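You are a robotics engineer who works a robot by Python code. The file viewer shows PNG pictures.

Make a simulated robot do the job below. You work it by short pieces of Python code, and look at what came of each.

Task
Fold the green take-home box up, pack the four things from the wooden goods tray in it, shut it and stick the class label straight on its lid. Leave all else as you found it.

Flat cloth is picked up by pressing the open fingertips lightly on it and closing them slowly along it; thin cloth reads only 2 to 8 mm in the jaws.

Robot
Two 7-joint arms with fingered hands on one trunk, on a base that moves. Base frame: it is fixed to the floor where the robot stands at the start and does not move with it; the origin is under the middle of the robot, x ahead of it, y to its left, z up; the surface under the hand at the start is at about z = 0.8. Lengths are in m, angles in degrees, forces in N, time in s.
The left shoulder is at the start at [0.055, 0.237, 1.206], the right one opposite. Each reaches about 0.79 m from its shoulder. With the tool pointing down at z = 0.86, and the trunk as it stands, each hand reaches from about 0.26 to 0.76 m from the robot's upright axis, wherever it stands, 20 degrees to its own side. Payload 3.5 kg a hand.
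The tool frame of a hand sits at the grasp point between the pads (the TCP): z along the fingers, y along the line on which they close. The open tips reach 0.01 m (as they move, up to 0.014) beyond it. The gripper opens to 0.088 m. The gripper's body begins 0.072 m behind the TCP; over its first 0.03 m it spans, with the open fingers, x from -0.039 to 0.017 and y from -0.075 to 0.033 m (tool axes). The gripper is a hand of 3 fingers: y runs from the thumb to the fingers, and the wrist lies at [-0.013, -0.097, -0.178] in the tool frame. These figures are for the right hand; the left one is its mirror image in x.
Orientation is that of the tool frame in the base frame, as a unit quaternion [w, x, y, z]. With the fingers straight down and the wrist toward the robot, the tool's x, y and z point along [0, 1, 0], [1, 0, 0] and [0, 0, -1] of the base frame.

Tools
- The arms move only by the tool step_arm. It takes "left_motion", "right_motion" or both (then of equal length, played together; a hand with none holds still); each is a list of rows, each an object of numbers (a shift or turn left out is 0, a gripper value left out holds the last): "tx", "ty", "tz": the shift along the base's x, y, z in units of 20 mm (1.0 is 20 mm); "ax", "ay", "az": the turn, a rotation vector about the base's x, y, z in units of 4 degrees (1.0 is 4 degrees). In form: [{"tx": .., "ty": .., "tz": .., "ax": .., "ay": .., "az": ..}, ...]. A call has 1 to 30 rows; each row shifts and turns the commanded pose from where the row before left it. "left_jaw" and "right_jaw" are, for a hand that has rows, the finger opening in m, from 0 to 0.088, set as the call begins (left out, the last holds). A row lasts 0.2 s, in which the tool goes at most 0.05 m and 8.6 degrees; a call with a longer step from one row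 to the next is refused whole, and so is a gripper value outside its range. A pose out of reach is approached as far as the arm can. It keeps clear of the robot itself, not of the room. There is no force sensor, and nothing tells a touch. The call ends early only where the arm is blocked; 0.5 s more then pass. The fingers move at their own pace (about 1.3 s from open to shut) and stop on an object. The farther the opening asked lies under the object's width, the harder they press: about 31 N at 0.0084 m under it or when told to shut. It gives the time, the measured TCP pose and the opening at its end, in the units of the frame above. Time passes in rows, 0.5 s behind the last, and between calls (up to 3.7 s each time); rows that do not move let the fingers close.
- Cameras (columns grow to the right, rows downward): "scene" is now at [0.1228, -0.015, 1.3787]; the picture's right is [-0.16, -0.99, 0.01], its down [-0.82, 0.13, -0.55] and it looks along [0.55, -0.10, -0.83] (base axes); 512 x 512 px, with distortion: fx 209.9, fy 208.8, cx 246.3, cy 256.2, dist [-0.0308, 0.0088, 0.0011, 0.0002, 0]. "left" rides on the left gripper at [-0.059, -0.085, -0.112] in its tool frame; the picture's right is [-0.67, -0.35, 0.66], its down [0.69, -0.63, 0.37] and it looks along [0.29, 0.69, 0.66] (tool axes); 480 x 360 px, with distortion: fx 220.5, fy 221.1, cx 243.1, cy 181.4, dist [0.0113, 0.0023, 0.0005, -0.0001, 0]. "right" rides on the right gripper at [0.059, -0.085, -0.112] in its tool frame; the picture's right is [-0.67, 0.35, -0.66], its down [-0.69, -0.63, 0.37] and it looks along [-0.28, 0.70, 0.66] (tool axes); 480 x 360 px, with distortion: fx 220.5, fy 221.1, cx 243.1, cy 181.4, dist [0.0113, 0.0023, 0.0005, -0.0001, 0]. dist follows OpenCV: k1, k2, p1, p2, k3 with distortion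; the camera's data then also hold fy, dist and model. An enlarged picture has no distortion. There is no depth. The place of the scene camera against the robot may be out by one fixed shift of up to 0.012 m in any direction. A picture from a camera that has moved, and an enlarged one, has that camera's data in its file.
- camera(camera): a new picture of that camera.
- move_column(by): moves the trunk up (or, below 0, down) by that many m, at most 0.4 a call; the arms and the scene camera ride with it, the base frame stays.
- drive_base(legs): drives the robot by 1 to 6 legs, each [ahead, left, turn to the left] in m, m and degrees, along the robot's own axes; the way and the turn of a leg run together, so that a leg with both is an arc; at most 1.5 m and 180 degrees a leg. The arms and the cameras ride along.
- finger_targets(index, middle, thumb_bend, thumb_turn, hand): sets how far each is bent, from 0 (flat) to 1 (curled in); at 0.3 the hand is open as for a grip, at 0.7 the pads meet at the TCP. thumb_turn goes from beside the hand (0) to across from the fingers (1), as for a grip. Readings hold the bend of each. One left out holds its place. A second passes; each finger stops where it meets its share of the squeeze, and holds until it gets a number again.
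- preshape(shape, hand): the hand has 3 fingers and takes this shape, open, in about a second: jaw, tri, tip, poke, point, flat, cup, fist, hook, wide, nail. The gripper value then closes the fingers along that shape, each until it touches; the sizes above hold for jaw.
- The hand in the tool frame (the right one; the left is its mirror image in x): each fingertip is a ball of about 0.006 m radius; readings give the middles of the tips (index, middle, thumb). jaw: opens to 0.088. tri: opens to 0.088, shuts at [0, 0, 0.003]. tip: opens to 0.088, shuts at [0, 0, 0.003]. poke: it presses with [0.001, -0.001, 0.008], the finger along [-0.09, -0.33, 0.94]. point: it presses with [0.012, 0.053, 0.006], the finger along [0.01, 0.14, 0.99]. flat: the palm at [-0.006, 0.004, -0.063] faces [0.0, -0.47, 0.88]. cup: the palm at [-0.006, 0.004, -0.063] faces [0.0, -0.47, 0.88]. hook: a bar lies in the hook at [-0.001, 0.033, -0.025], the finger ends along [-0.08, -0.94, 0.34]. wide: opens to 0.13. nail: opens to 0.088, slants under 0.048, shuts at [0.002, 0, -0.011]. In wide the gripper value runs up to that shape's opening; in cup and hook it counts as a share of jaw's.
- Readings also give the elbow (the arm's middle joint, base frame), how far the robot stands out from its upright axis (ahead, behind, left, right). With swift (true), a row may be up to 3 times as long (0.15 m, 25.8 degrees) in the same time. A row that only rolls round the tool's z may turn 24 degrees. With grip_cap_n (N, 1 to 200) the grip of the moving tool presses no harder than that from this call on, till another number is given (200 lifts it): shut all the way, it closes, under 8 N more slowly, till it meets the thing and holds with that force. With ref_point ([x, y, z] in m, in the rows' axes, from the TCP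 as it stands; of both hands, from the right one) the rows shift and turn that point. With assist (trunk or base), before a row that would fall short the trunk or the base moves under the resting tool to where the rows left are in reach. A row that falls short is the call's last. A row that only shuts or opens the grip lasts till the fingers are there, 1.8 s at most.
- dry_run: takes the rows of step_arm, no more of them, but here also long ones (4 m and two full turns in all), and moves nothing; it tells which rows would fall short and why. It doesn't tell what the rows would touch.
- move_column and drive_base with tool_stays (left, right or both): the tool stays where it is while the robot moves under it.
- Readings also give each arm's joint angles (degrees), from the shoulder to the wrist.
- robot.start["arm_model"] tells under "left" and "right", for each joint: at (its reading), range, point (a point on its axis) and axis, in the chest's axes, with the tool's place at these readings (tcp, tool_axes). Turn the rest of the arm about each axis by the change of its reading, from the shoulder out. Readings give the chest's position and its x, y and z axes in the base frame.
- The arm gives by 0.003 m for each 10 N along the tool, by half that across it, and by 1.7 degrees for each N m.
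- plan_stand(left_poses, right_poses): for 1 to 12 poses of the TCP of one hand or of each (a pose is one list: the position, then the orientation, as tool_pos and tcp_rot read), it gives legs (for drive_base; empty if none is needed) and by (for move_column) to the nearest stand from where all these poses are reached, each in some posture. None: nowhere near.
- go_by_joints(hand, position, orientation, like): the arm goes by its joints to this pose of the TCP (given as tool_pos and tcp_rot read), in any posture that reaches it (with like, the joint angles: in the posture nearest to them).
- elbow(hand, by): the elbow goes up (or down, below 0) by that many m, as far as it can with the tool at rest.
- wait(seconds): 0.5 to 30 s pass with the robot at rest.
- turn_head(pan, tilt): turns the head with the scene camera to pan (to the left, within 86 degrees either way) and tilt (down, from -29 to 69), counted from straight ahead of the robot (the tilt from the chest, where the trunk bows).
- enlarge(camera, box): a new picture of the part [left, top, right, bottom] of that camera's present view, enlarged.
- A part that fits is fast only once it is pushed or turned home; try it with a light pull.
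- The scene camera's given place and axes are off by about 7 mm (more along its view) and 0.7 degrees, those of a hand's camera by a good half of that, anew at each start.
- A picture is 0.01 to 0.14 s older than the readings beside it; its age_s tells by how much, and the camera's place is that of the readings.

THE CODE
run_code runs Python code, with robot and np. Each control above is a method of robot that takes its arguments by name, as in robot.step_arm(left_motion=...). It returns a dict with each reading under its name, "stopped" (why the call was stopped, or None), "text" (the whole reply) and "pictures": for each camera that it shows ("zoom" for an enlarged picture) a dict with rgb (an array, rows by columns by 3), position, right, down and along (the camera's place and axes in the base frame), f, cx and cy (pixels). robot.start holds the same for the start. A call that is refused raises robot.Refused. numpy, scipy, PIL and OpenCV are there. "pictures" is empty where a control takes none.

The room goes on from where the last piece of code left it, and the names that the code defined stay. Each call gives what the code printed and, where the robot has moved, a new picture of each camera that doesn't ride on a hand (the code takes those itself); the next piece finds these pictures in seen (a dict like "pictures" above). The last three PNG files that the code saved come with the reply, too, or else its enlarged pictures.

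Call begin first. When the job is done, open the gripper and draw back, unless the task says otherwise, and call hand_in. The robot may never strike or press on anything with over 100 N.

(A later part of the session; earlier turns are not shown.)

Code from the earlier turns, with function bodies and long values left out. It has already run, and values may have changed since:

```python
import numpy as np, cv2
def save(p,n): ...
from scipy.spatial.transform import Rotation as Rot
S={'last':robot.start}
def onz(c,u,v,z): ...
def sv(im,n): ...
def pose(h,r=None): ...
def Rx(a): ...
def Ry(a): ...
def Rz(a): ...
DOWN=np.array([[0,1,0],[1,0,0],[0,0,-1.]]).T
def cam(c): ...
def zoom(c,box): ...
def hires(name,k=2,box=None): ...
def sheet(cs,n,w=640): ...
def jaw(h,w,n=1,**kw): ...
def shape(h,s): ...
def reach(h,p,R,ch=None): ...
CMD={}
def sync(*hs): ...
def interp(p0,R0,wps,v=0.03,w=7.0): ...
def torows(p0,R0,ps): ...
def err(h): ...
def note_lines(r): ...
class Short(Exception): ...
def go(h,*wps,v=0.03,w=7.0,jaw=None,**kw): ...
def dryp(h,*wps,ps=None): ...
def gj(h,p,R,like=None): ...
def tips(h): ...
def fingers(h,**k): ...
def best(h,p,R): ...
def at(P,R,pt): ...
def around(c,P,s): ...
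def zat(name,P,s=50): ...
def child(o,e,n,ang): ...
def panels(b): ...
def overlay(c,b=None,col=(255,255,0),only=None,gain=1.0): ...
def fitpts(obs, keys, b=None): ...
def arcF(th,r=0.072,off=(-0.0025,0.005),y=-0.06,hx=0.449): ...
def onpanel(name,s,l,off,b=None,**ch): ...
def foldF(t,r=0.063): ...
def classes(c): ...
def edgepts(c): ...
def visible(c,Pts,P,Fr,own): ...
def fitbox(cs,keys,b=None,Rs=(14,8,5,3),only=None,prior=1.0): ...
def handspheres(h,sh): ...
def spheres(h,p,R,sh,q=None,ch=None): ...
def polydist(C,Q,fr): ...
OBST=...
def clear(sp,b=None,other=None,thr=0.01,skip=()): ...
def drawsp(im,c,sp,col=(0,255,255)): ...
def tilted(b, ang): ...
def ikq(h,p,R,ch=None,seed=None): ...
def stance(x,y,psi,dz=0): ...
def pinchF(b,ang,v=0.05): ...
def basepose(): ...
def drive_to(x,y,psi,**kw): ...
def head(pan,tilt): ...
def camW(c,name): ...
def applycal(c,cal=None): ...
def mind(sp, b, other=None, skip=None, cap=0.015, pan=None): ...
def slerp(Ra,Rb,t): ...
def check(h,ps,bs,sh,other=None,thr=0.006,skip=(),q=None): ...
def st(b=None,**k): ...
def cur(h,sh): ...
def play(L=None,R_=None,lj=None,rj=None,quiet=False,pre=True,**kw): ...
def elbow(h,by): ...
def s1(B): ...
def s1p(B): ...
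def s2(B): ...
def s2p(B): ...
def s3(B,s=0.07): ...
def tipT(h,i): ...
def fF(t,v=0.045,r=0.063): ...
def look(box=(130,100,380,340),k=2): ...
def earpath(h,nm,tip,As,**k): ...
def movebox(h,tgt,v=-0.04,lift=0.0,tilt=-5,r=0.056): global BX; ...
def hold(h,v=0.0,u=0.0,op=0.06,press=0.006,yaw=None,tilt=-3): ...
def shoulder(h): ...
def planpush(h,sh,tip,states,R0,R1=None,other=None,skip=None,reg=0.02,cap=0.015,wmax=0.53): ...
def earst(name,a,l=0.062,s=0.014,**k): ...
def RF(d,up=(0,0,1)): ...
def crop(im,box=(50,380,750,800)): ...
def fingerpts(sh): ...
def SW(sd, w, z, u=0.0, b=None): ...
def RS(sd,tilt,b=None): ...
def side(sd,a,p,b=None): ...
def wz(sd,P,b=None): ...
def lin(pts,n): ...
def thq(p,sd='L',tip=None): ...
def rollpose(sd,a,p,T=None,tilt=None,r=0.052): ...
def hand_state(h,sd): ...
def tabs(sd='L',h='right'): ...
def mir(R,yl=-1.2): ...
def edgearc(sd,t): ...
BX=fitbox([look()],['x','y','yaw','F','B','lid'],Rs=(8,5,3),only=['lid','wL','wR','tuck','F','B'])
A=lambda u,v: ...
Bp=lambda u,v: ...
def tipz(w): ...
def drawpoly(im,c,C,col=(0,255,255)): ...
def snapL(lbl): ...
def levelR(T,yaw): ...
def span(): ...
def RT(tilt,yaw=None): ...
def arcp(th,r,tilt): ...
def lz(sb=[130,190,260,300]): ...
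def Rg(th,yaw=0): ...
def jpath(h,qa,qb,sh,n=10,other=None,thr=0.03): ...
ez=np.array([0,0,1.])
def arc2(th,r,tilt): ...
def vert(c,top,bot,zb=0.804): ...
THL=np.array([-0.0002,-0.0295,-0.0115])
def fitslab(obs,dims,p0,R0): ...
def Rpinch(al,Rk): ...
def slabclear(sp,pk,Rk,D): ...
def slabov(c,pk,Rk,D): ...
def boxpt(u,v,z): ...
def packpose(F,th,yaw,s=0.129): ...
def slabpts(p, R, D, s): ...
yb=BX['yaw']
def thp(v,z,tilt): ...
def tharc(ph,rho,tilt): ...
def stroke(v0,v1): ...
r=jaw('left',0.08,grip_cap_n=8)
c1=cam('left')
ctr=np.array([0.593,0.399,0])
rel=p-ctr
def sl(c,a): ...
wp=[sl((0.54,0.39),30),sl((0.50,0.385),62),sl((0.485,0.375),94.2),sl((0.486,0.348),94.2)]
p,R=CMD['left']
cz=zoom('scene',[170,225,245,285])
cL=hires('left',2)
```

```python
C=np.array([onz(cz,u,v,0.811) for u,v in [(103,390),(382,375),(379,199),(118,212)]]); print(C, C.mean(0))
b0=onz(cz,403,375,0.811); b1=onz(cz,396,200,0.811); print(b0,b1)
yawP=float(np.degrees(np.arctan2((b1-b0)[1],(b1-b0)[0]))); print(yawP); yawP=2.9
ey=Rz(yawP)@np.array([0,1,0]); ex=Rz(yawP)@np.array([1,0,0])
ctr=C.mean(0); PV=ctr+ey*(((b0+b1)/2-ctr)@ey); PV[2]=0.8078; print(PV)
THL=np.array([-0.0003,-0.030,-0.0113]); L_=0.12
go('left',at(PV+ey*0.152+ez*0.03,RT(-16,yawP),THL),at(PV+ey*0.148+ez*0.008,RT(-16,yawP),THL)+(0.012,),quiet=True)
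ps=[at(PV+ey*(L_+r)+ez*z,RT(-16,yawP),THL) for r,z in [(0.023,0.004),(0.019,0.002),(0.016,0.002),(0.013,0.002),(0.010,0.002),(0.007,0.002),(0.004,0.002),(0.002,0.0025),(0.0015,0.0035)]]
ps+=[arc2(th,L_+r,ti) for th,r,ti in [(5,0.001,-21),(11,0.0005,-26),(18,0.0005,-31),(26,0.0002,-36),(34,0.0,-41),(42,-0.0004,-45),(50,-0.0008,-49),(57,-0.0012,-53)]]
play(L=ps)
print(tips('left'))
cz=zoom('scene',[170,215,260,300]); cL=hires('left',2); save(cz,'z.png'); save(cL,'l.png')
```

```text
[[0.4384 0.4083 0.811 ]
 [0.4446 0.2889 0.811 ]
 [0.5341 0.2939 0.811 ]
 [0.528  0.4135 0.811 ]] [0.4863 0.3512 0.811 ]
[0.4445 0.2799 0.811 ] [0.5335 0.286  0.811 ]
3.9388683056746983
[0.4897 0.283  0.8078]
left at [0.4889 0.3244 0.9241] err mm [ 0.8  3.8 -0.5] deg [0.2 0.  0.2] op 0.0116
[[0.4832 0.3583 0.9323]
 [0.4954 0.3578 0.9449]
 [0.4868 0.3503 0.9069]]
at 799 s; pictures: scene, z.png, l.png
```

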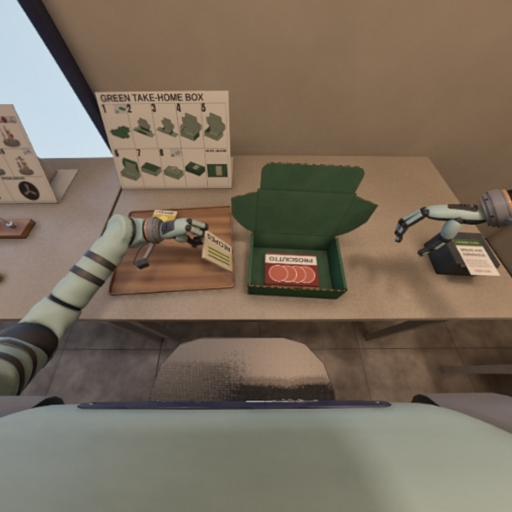

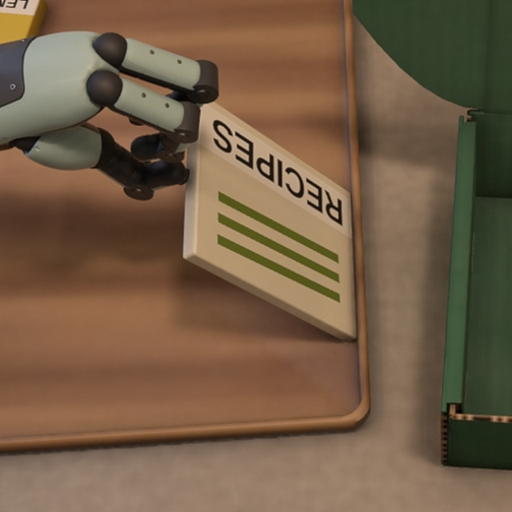

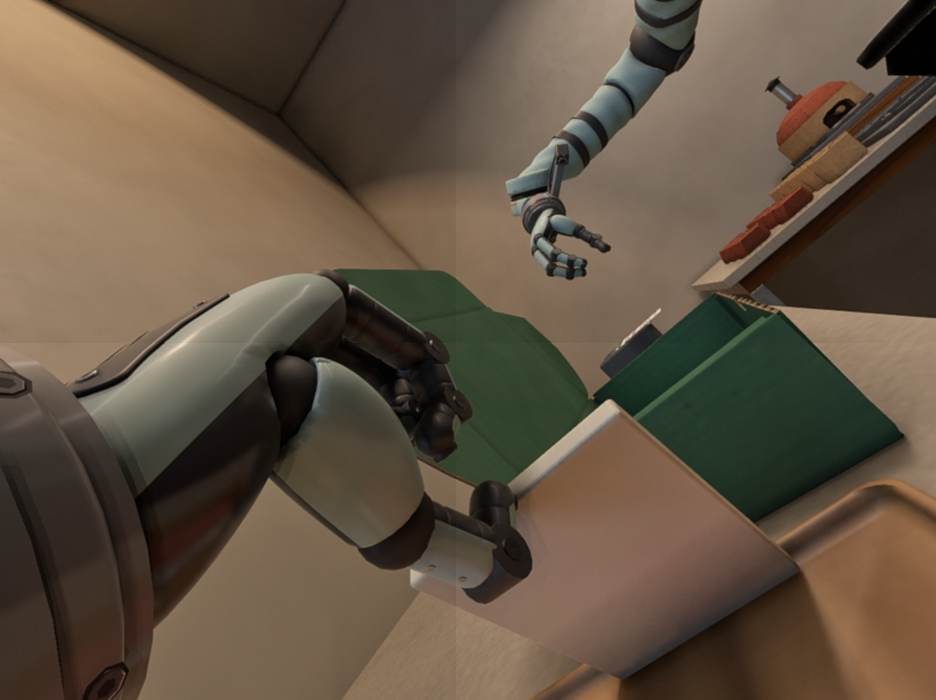

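```python
DR=np.array([0.0895,0.12,0.007])
obs=[(cL,(-1,1,1),610,399),(cL,(-1,1,-1),620,409),(cL,(1,1,-1),412,588),(cL,(-1,-1,-1),799,571),(cL,(1,-1,-1),622,679),(cz,(-1,1,1),194,254),(cz,(-1,-1,1),356,336),(cz,(1,-1,1),351,195)]
pk,Rk=fitslab(obs,DR,(0.49,0.31,0.86),Rz(3)@Rx(55)); print(pk,Rot.from_matrix(Rk).as_euler('ZXY',degrees=True))
Pn=pk+Rk@np.array([-0.0448+0.018,0.004,0]); Rn=Rpinch(28,Rk)
wp=[((0.41,0.08,1.0),Rg(35,35)),((0.39,0.23,0.96),slerp(Rg(22,20),Rn,0.5)),(Pn-0.065*Rn[:,2],Rn),(Pn-0.03*Rn[:,2],Rn,0.02),(Pn,Rn,0.015)]
q0=S['last']['right_joint angles']; ok=True; OB=dict(OBST); OBST['tray']=((0.38,0.26,0.8),(0.71,0.65,0.812))
for P_,R_ in interp(*CMD['right'],wp,0.04,8):
    q0,e,mg=ikq('right',P_,R_,None,q0); sp=spheres('right',P_,R_,0.034,q0); sc=slabclear(sp,pk,Rk,DR); cc=clear(sp,BX,cur('left','thn'),0.02)
    if cc or sc[1]<30: print(P_.round(3),round(mg),sc,cc)
    ok&=sc[1]>6 and all(v>8 for v in cc.values())
if ok:
    go('right',*wp,v=0.04,w=8)
    c1=cam('right')
    r=jaw('right',0.0,grip_cap_n=12); print(r['right_opening'])
    sv(sheet([c1,cam('right'),cam('left')],2,700),'l.png')
```

```text
res mm [ 0.2 -0.6  0.3  1.2 -0.1 -0.6  0.5 -0.9  0.1  0.5 -0.1 -0.8  0.5  0.9 -0.6 -1.1]
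[0.4898 0.3088 0.8555] [ 3.6814 55.9098  0.3104]
[0.401 0.299 0.903] 22 ('m2', 28.8) {}
[0.403 0.311 0.894] 26 ('m2', 27.7) {}
[0.42  0.319 0.877] 31 ('m2', 19.9) {}
[0.436 0.315 0.871] 33 ('m2', 13.6) {}
[0.449 0.312 0.865] 35 ('m2', 13.5) {}
[0.463 0.309 0.859] 37 ('m2', 13.5) {}
right at [0.4622 0.3095 0.8572] err mm [-0.8  0.3 -1.7] deg [-0.3  0.2 -0.2] op 0.0339
0.0001
at 808 s; pictures: scene, l.png
```

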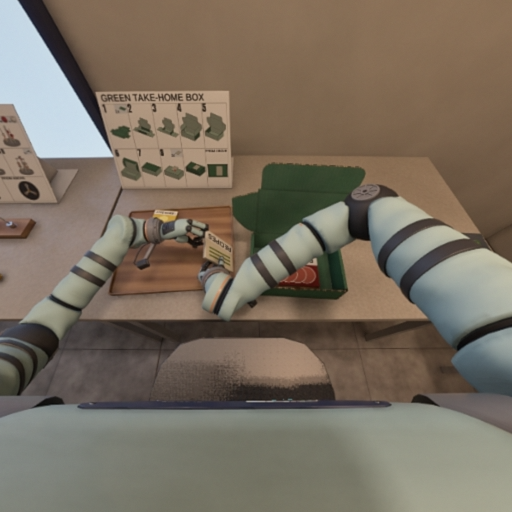

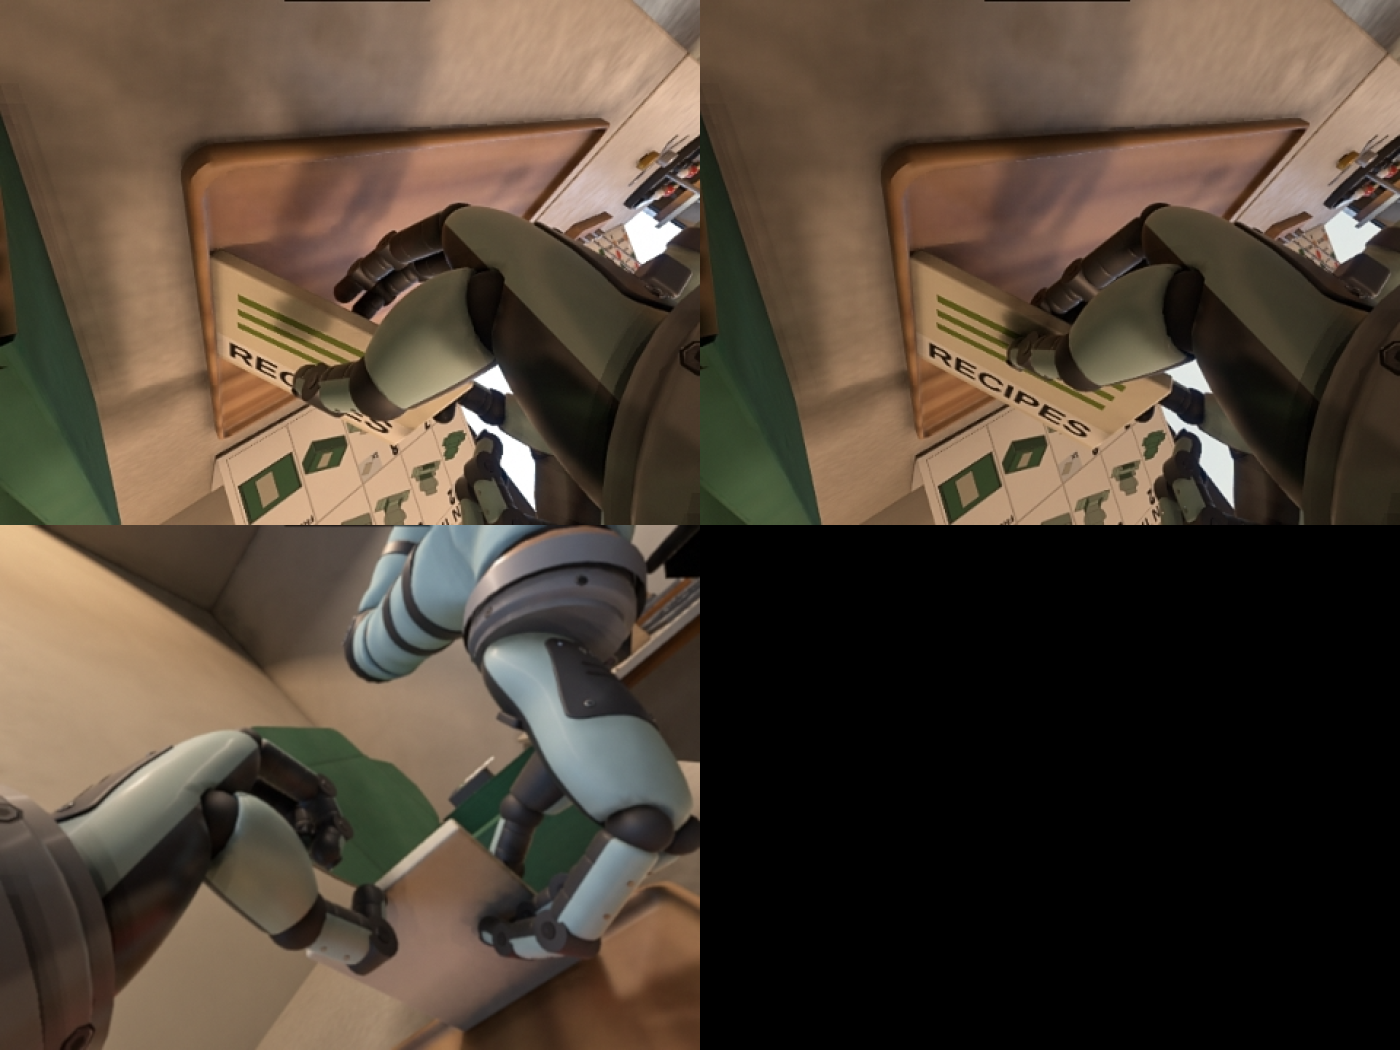

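```python
u_=Rk[:,1]; n_=Rk[:,2]
pl,Rl=CMD['left']
RLp=np.stack([np.cross(n_,-u_),n_,-u_],1); PL=pk+u_*(0.06-0.018)
go('left',(pl+u_*0.012,Rl,0.006),(PL+u_*0.055,RLp))
shape('left','jaw'); jaw('left',0.03)
q,e,mg=ikq('left',PL,RLp,None,S['last']['left_joint angles']); print(q.round(0),mg,clear(spheres('left',PL,RLp,0.03,q),BX,cur('right',0.003),0.02))
sv(sheet([slabov(hires('left',2),pk,Rk,DR),slabov(hires('right',2),pk,Rk,DR)],2,800),'l.png')
```

```text
left at [0.4846 0.3651 0.9344] err mm [-1.7  2.  -1.4] deg [-0.1 -0.2  0.2] op 0.0116
[ 21.  32. -19.  97. 121. -78. -46.] 42.82868640968779 {}
at 813 s; pictures: scene, l.png
```

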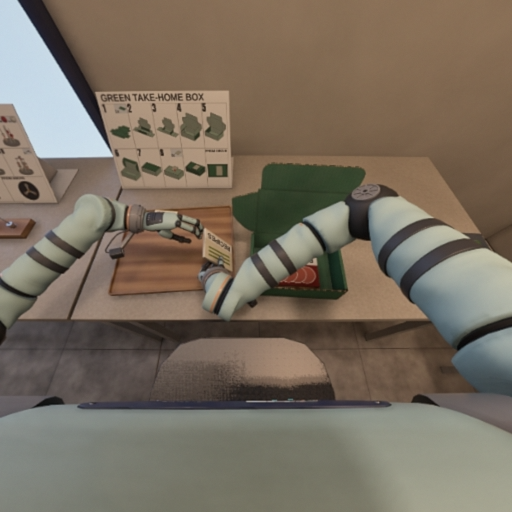

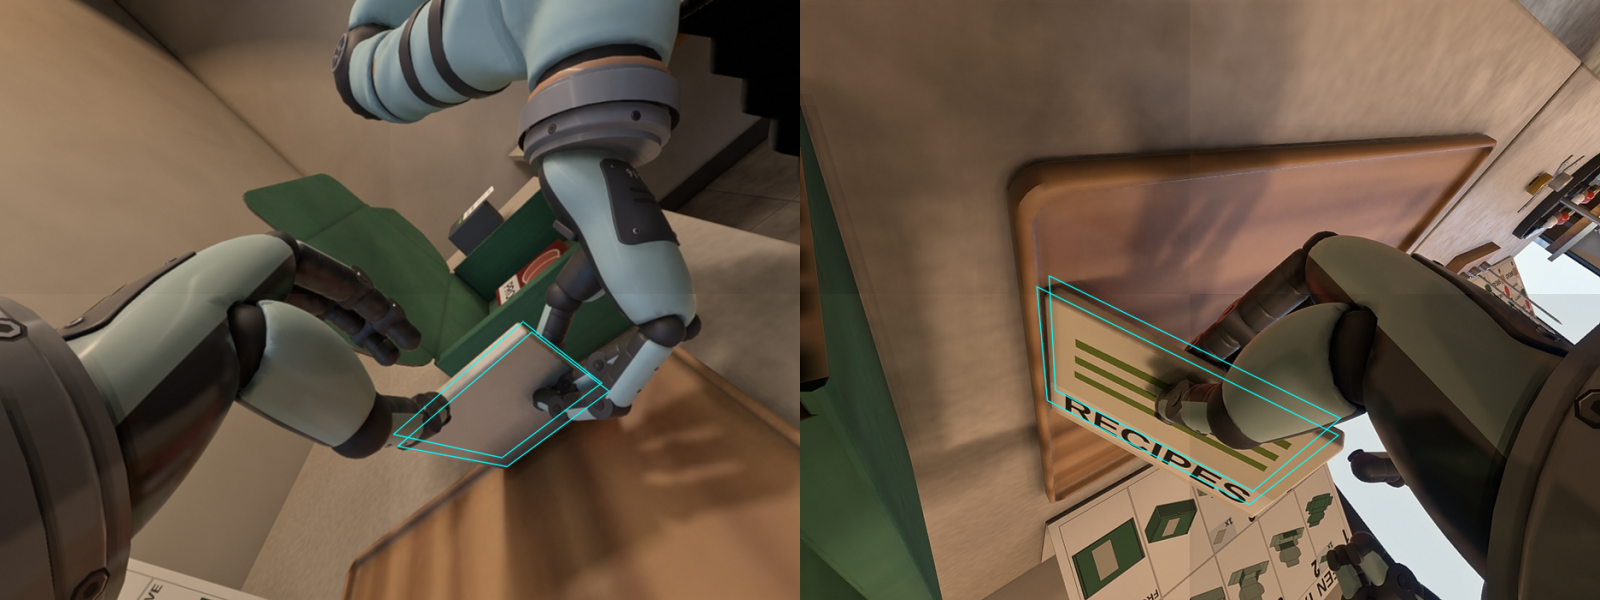

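```python
go('left',(PL,RLp),v=0.015)
r=jaw('left',0.0,grip_cap_n=20); print(r['left_opening'])
jaw('right',0.035,grip_cap_n=200)
go('right',(Pn-0.07*Rn[:,2],Rn,0.02),((0.385,0.23,0.96),slerp(Rg(22,20),Rn,0.5)),((0.41,0.08,1.0),Rg(35,35)),((0.42,-0.12,1.0),Rg(25,45)),v=0.04,w=8)
print(S['last']['left_opening'],S['last']['left_fingertips'])
F0=pk-u_*0.06; sR=0.102
wp=[packpose(F0+[0,0.006,0.004],62,3.7,sR),packpose(F0+[-0.005,0.015,0.025],82,2,sR),packpose((0.46,0.28,0.90),85,yb,sR),packpose(boxpt(0,0.04,0.90),85,yb,sR),packpose(boxpt(0,-0.03,0.86),70,yb,sR),packpose(boxpt(0,-0.056,0.84),55,yb,sR)]
q0=S['last']['left_joint angles']
for P_,R_ in interp(*CMD['left'],wp+[packpose(boxpt(0,-0.058,0.831),40,yb,sR)],0.03,7):
    q0,e,mg=ikq('left',P_,R_,None,q0); a=clear(spheres('left',P_,R_,0.004,q0),BX,None,0.02); b=clear(slabpts(P_,R_,DR,sR),BX,None,0.015,[('pack','tray'),('pack','table')])
    if a or b: print(P_.round(3),round(mg),a,b)
sv(sheet([slabov(hires('left',2),pk,Rk,DR),slabov(zoom('scene',[170,215,260,300]),pk,Rk,DR)],2,800),'l.png')
```

```text
left at [0.4879 0.3332 0.889 ] err mm [-0.4  0.9 -1.3] deg [0.2 0.1 0.1] op 0.0289
0.002
right at [ 0.4203 -0.1203  0.9977] err mm [ 0.3 -0.3 -2.3] deg [0.1 0.2 0.1] op 0.0345
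0.0018 [[-0.0039, 0.0075, 0.0047], [0.0097, 0.0074, 0.0027], [0.0014, -0.0078, 0.0027]]
at 824 s; pictures: scene, l.png
```

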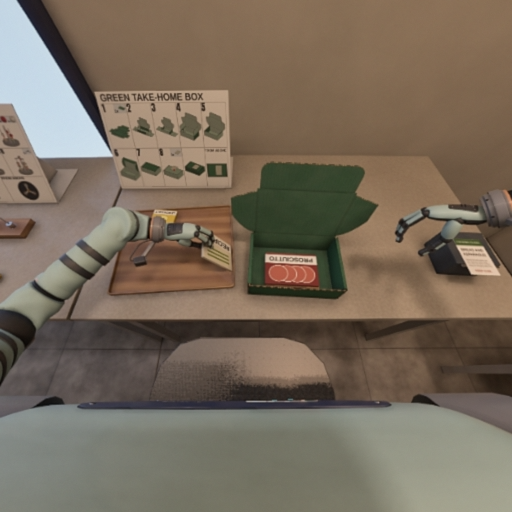

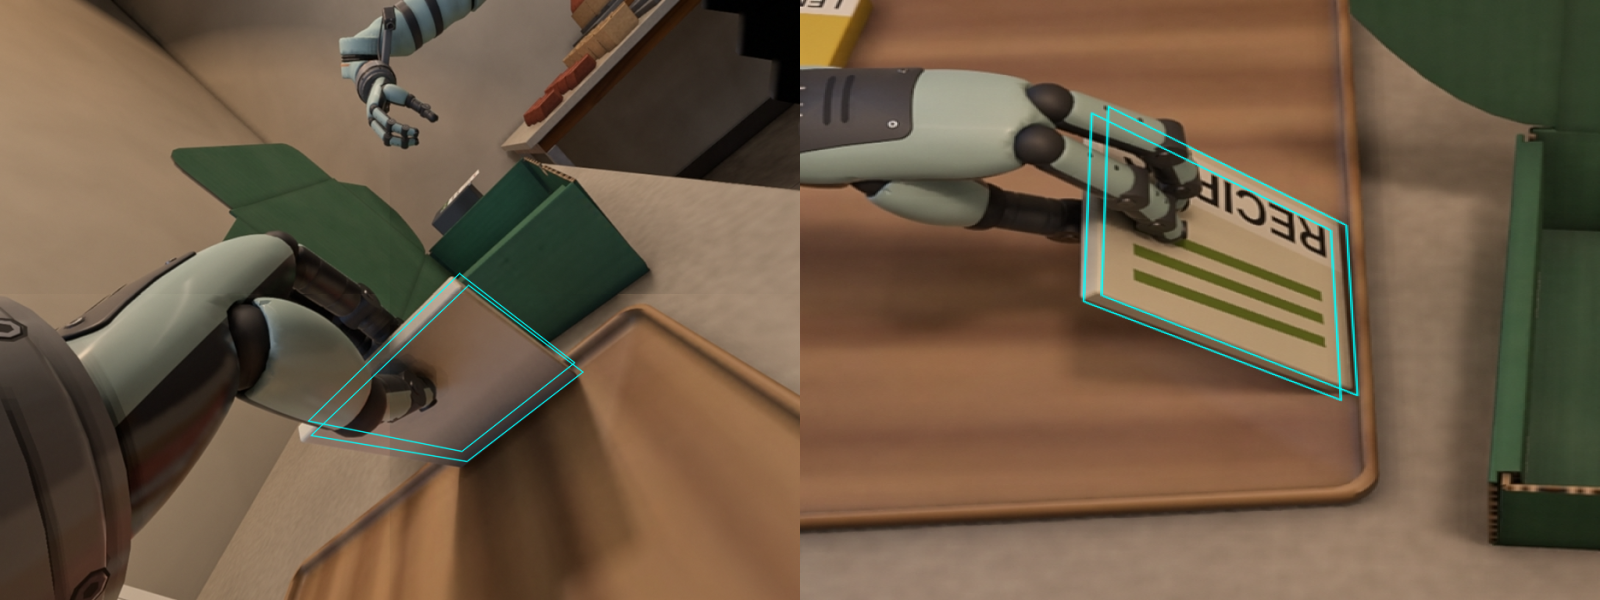

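```python
go('left',*wp,packpose(boxpt(0.002,-0.058,0.832),42,yb,sR)+(0.015,),v=0.03,w=6)
p,R=pose('left'); Rk=np.stack([R[:,0],-R[:,2],R[:,1]],1); pk=p+R[:,2]*0.042
print(S['last']['left_opening'],clear(cur('left',0.004),BX,None,0.025))
sv(sheet([slabov(hires('left',2),pk,Rk,DR),slabov(zoom('scene',[235,215,355,305]),pk,Rk,DR)],2,800),'l.png')
```

```text
left at [0.4538 0.1181 0.8994] err mm [-0.4  2.  -0.9] deg [-0.2 -0.2 -0.1] op 0.0025
0.0025 {}
at 829 s; pictures: scene, l.png
```

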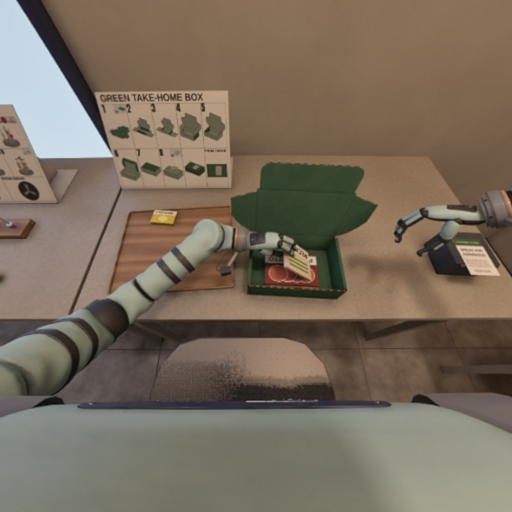

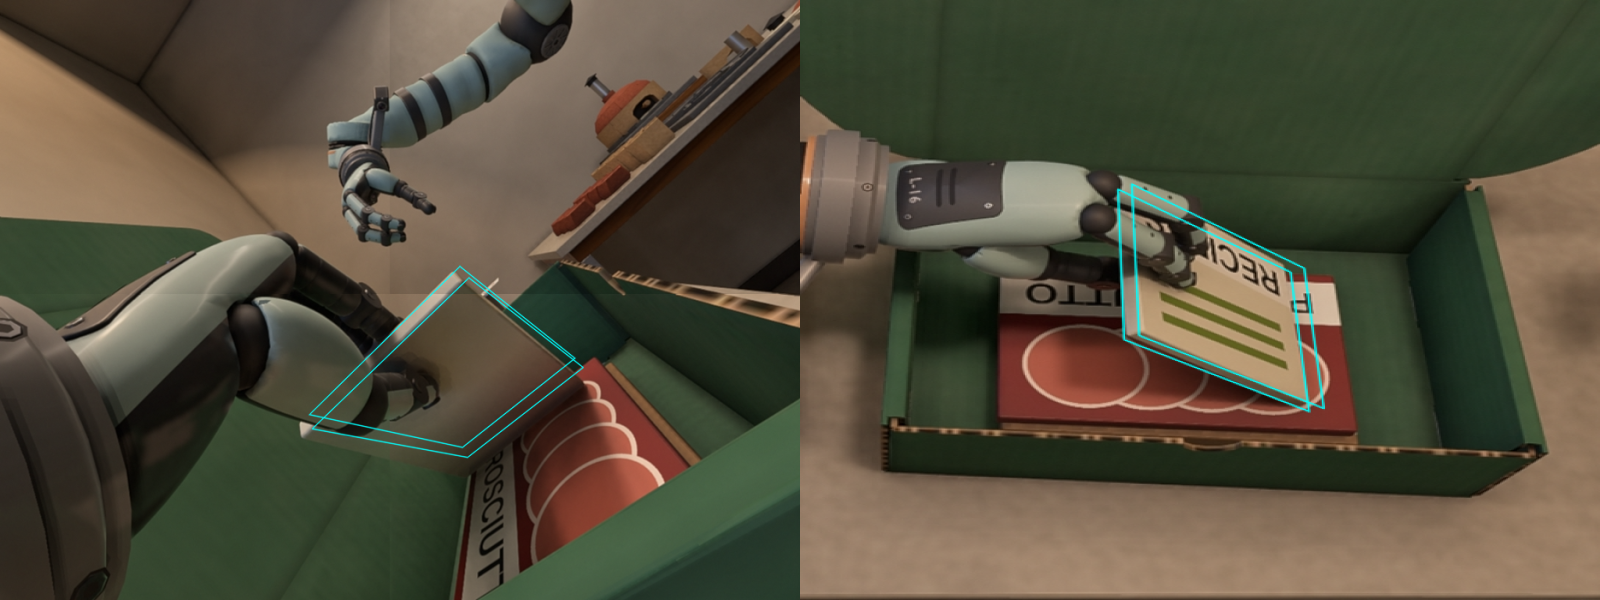

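```python
fingers('left',index=0.0,middle=0.0); robot.wait(seconds=0.5); TH=tipT('left',2); print(TH,tips('left'))
def tharc(ph,rho,tilt): return thp(-0.052+rho*np.cos(np.radians(ph)),0.8265+rho*np.sin(np.radians(ph)),tilt)
wp=[tharc(33,0.104,-42),tharc(24,0.110,-33),tharc(15,0.114,-24),tharc(8,0.117,-15),thp(0.071,0.8365,-8),thp(0.077,0.836,-3)]
q0=S['last']['left_joint angles']; ok=True
for P_,R_ in wp:
    q0,e,mg=ikq('left',P_,R_,None,q0); cc=clear(spheres('left',P_,R_,0.003,q0),BX,None,0.015); print(P_.round(3),round(mg),cc,(P_+R_@tipT('left',0)).round(3)); ok&=all(v>4 for v in cc.values())
if ok:
    go('left',*wp[:4],v=0.01,w=5); c1=zoom('scene',[235,215,355,305])
    go('left',*wp[4:],v=0.005,w=4)
    sv(sheet([c1,cam('left'),zoom('scene',[235,215,355,305])],2,800),'l.png')
```

```text
[-0.0002 -0.0082  0.0022] [[0.4463 0.0845 0.9333]
 [0.4605 0.0801 0.9324]
 [0.4537 0.1219 0.8919]]
[0.453 0.129 0.89 ] 36 {} [0.446 0.092 0.92 ]
[0.454 0.141 0.878] 39 {} [0.446 0.1   0.901]
[0.455 0.15  0.861] 41 {} [0.447 0.105 0.878]
[0.455 0.155 0.847] 43 {('t0', 'pL'): 12.8, ('t0', 'iL'): 12.8} [0.447 0.108 0.857]
[0.455 0.161 0.84 ] 44 {('t0', 'pL'): 10.2, ('t0', 'iL'): 10.2} [0.447 0.114 0.844]
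[0.456 0.167 0.839] 44 {('t0', 'sL'): 14.3, ('t0', 'pL'): 8.2, ('t0', 'iL'): 8.2} [0.448 0.12  0.838]
left at [0.454  0.1565 0.8452] err mm [-1.   1.8 -1.8] deg [ 0.1 -0.   0.5] op 0.0785
left at [0.4554 0.169  0.8358] err mm [-0.4  1.8 -2.8] deg [0.1 0.1 0. ] op 0.077
at 834 s; pictures: scene, l.png
```

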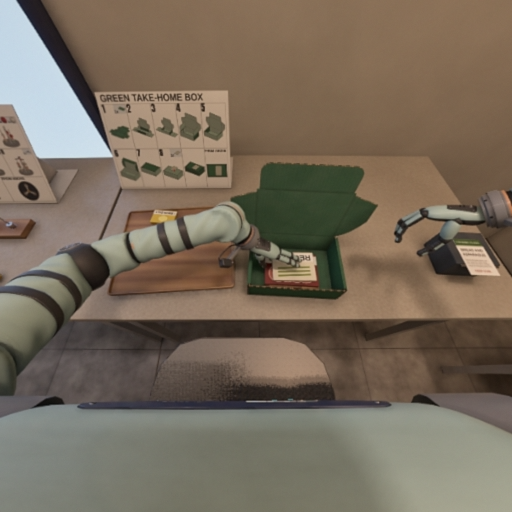

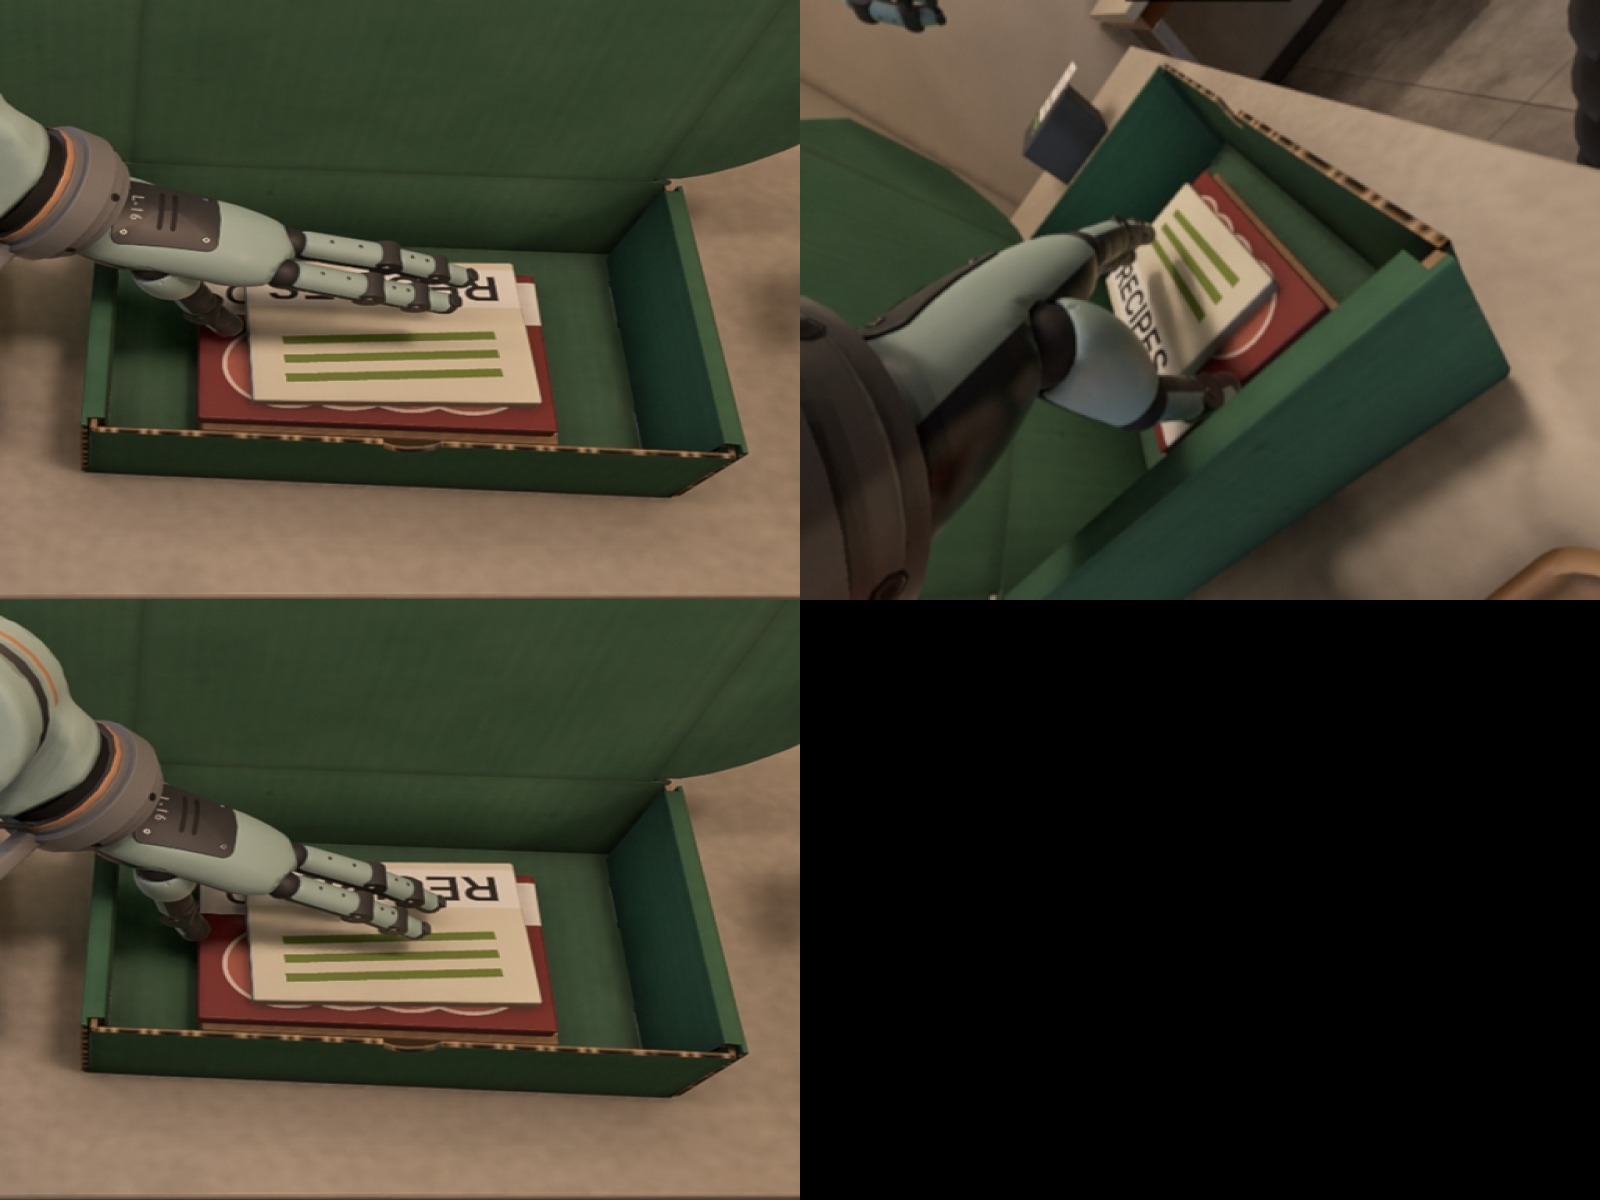

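```python
p,R=CMD['left']; go('left',(p+[0,-0.004,0.03],R,0.015),(p+[0,-0.004,0.09],R),((0.45,0.3,0.96),Rz(-60)@DOWN),((0.56,0.49,0.90),Rz(-7)@DOWN),v=0.04)
shape('left','jaw'); jaw('left',0.075,grip_cap_n=200)
cL=hires('left',2); save(cL,'l.png'); cz=zoom('scene',[135,195,195,240]); save(cz,'z.png')
```

```text
left at [0.5593 0.4929 0.8975] err mm [-0.7  2.9 -2.5] deg [0.1 0.3 0.2] op 0.077
at 841 s; pictures: scene, l.png, z.png
```

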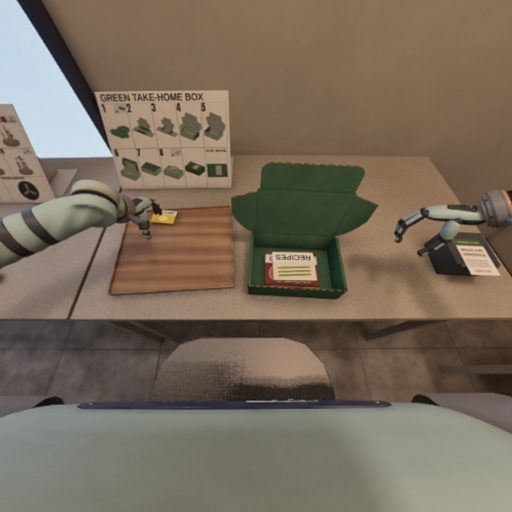

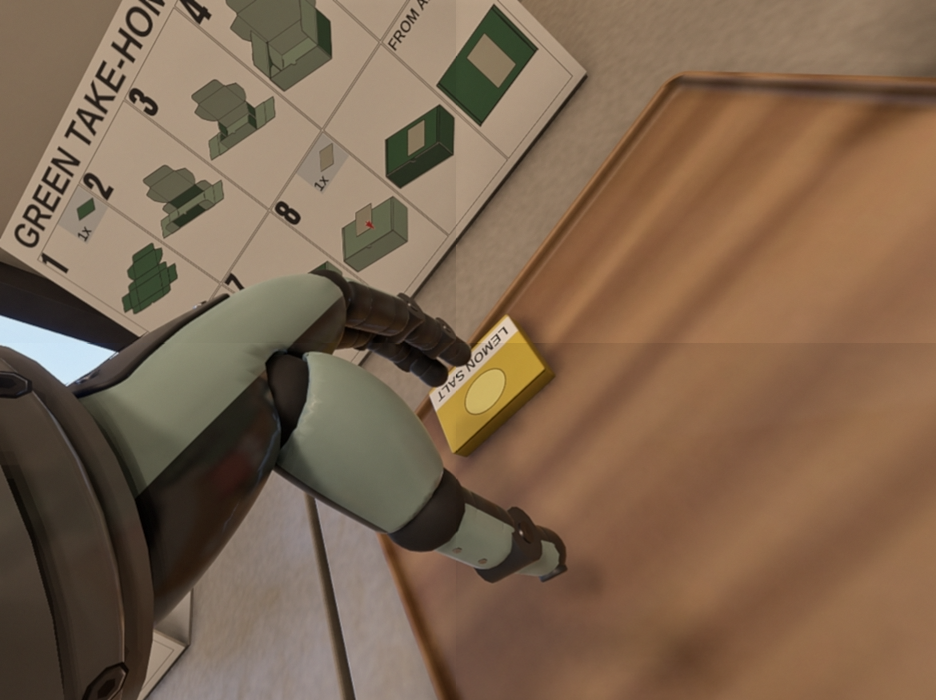

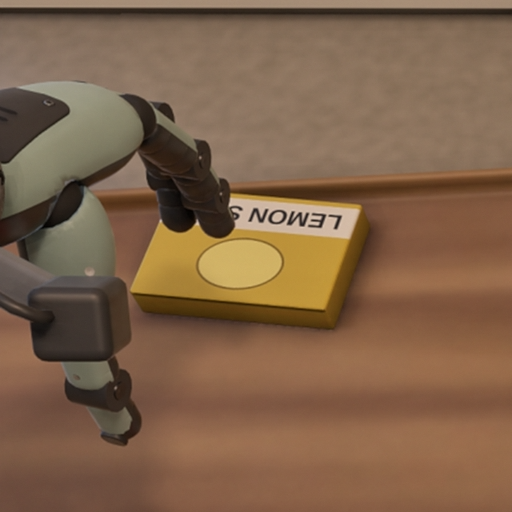

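```python
for z in [0.819]:
    print([onz(cz,u,v,z) for u,v in [(131,293),(327,311),(363,204)]])
    print([onz(cL,u,v,z) for u,v in [(454,453),(546,367),(508,316),(429,397)]])
print('bottom',onz(cz,334,329,0.804),onz(cz,142,312,0.804),onz(cz,370,226,0.804))
print('rim inner',onz(cz,430,196,0.804),onz(cz,130,208,0.804),'top',onz(cz,430,177,0.812),onz(cz,130,192,0.812))
```

```text
[array([0.6294, 0.5491, 0.819 ]), array([0.6198, 0.4699, 0.819 ]), array([0.6749, 0.4643, 0.819 ])]
[array([0.6294, 0.5486, 0.819 ]), array([0.6202, 0.4701, 0.819 ]), array([0.6718, 0.4649, 0.819 ]), array([0.6805, 0.5445, 0.819 ])]
bottom [0.6225 0.4721 0.804 ] [0.6317 0.5512 0.804 ] [0.6762 0.4658 0.804 ]
rim inner [0.6925 0.443  0.804 ] [0.6868 0.568  0.804 ] top [0.6957 0.4414 0.812 ] [0.6884 0.5652 0.812 ]
at 841 s; pictures: none, as the robot has not moved
```

```python
ys=-6.7; Rs_=Rz(ys)@DOWN; exs=Rz(ys)@np.array([1,0,0]); Cs=np.array([0.652,0.507,0])
print(S['last']['left_fingertips'])
P0=Cs-exs*0.0075
go('left',(P0+ez*0.86,Rs_),(P0+ez*0.829,Rs_,0.01)); e=err('left')[0]; print(tips('left'))
go('left',(P0-e+ez*0.8195,Rs_),v=0.005); print(tips('left'))
c1=cam('left')
go('left',(P0-e-exs*0.03+ez*0.8195,Rs_),v=0.008)
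sv(sheet([c1,cam('left'),zoom('scene',[135,195,195,240])],2,800),'l.png')
```

```text
[[-0.0052, 0.0435, 0.0028], [0.0086, 0.0438, 0.003], [-0.0005, -0.043, 0.0013]]
left at [0.6453 0.5103 0.8257] err mm [ 0.7  2.4 -3.3] deg [ 0.2  0.1 -0.1] op 0.0729
[[0.6878 0.5    0.8228]
 [0.6888 0.5148 0.8218]
 [0.6015 0.5156 0.8235]]
left at [0.6434 0.5087 0.8222] err mm [-0.4  3.2 -0.6] deg [ 0.2  0.1 -0.1] op 0.0723
[[0.686  0.4984 0.8193]
 [0.6869 0.5132 0.8183]
 [0.5996 0.514  0.82  ]]
left at [0.6139 0.5112 0.8204] err mm [-0.1  2.3 -2.4] deg [ 0.2  0.3 -0.1] op 0.0737
at 845 s; pictures: scene, l.png
```

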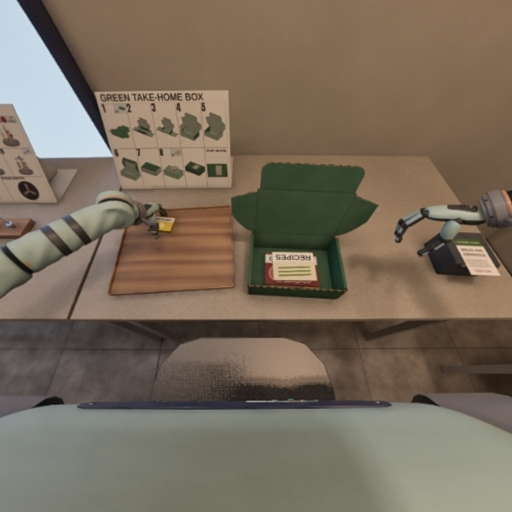

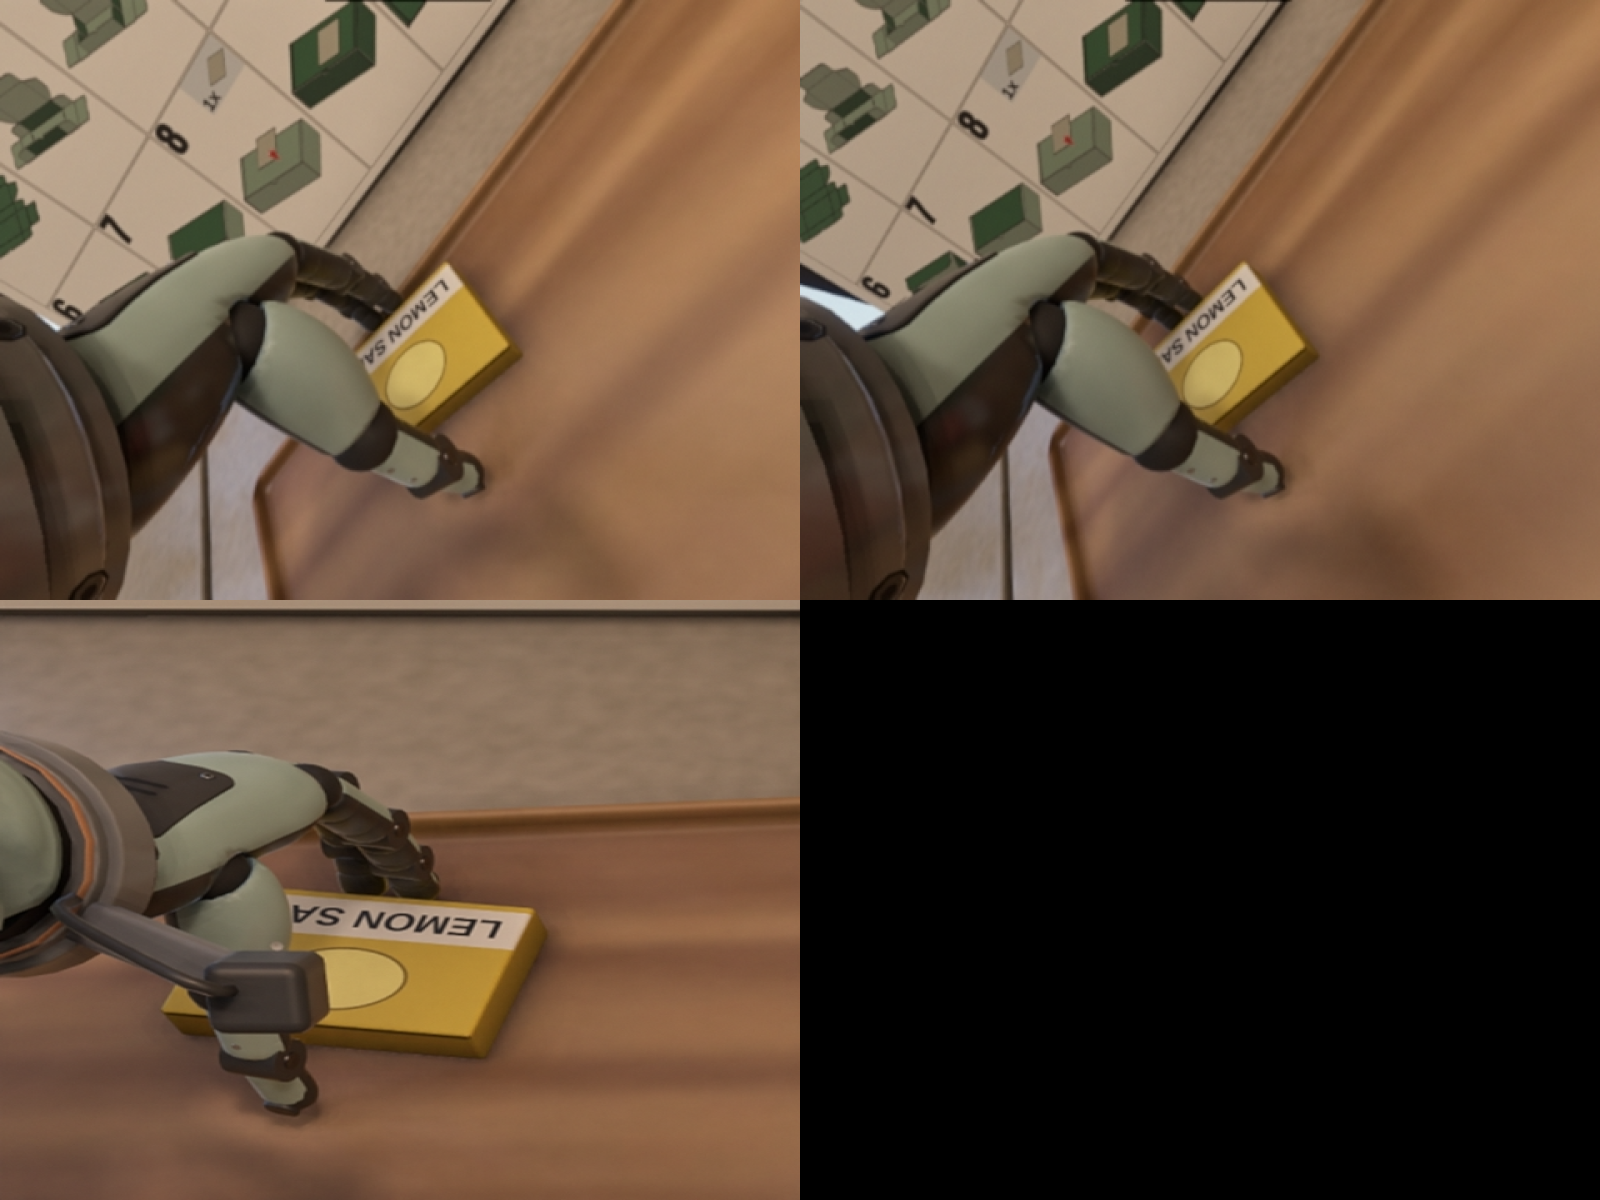

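```python
P1=np.array([0.6235,0.508,0])
go('left',(P1+ez*0.8215,Rs_),(P1+ez*0.8165,Rs_,0.004)); print(tips('left'))
r=jaw('left',0.03,grip_cap_n=15); print(r['left_opening'])
go('left',(P1+ez*0.835,Rs_),v=0.008); robot.wait(seconds=1.0); r=jaw('left',0.03); print(r['left_opening'])
sv(sheet([cam('left'),zoom('scene',[135,195,195,240])],2,800),'l.png')
```

```text
left at [0.6236 0.5098 0.8144] err mm [ 0.1  1.8 -2.1] deg [ 0.3  0.2 -0.2] op 0.0729
[[0.6662 0.4994 0.8114]
 [0.669  0.5139 0.8111]
 [0.5798 0.5152 0.8123]]
0.0487
left at [0.6219 0.5094 0.8331] err mm [-1.6  1.4 -1.9] deg [ 0.2  0.3 -0.1] op 0.0483
0.0475
at 850 s; pictures: scene, l.png
```

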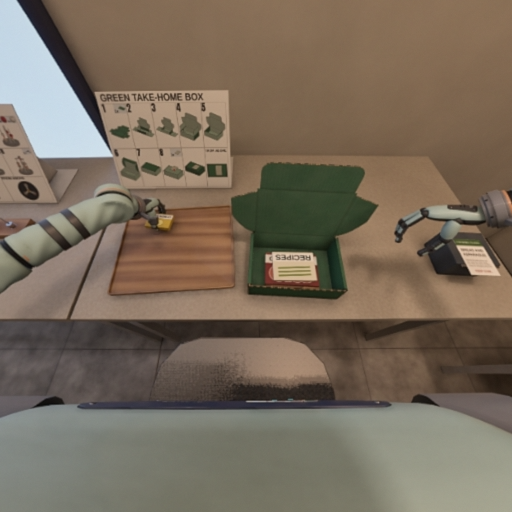

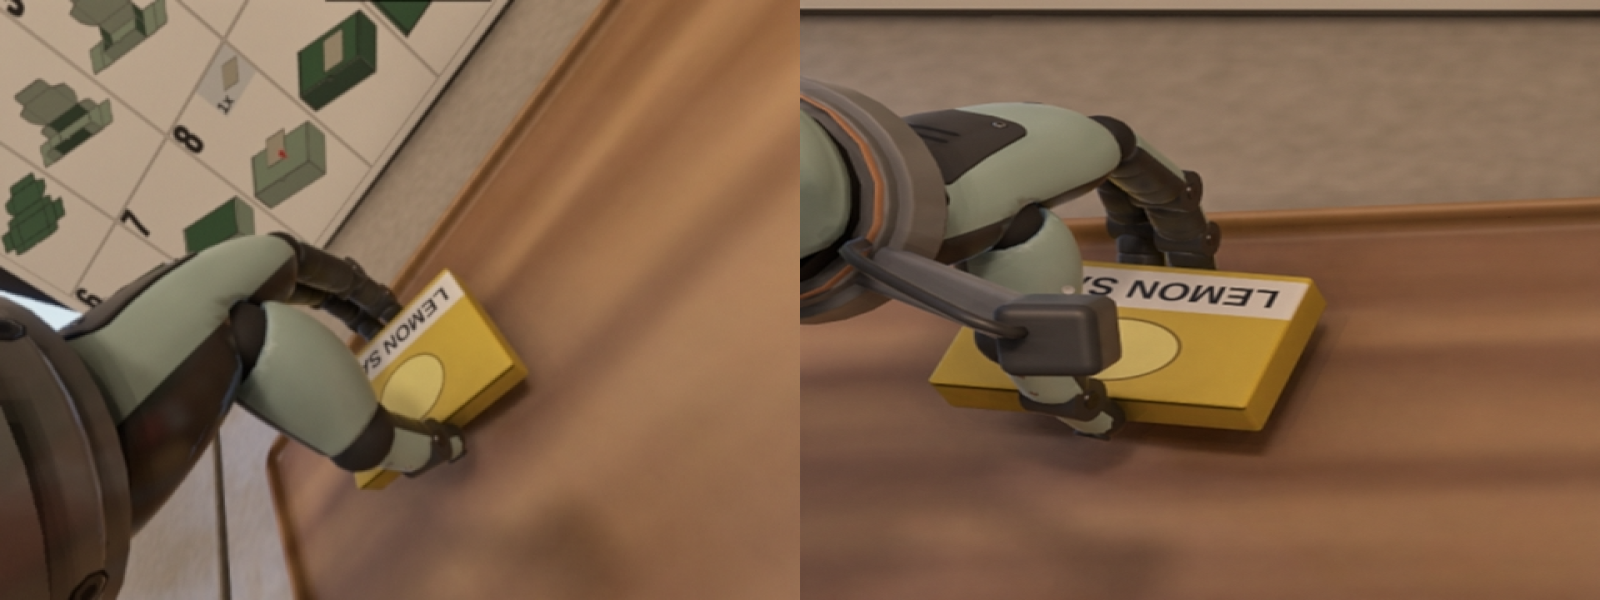

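```python
Rb=Rz(yb)@DOWN
wp=[((0.52,0.44,0.87),Rz(-15)@DOWN),((0.455,0.32,0.925),Rz(-15)@DOWN),(boxpt(0.0,0.03,0.92),Rb),(boxpt(0.004,0.0,0.87),Rb),(boxpt(0.004,0.0,0.851),Rb,0.01)]
q0=S['last']['left_joint angles']
for P_,R_ in interp(*CMD['left'],wp,0.03,7):
    q0,e,mg=ikq('left',P_,R_,None,q0); a=clear(spheres('left',P_,R_,0.07,q0),BX,None,0.02)
    if a: print(P_.round(3),round(mg),a)
go('left',*wp,v=0.03)
for z in [0.8475,0.8455,0.8435]:
    go('left',(boxpt(0.004,0,z),Rb))
    if err('left')[0][2]>0.0: break
sv(sheet([cam('left'),zoom('scene',[235,215,355,305])],2,800),'l.png')
```

```text
left at [0.4557 0.1005 0.8494] err mm [ 0.7  2.4 -1.6] deg [ 0.2  0.  -0.2] op 0.0473
left at [0.4536 0.0991 0.8453] err mm [-1.4  1.  -2.2] deg [ 0.1  0.1 -0.2] op 0.0473
left at [0.4531 0.0993 0.8441] err mm [-1.9  1.2 -1.4] deg [ 0.2  0.  -0.2] op 0.0473
left at [0.4532 0.0992 0.8438] err mm [-1.9  1.1  0.3] deg [ 0.1 -0.1 -0.2] op 0.0473
at 856 s; pictures: scene, l.png
```

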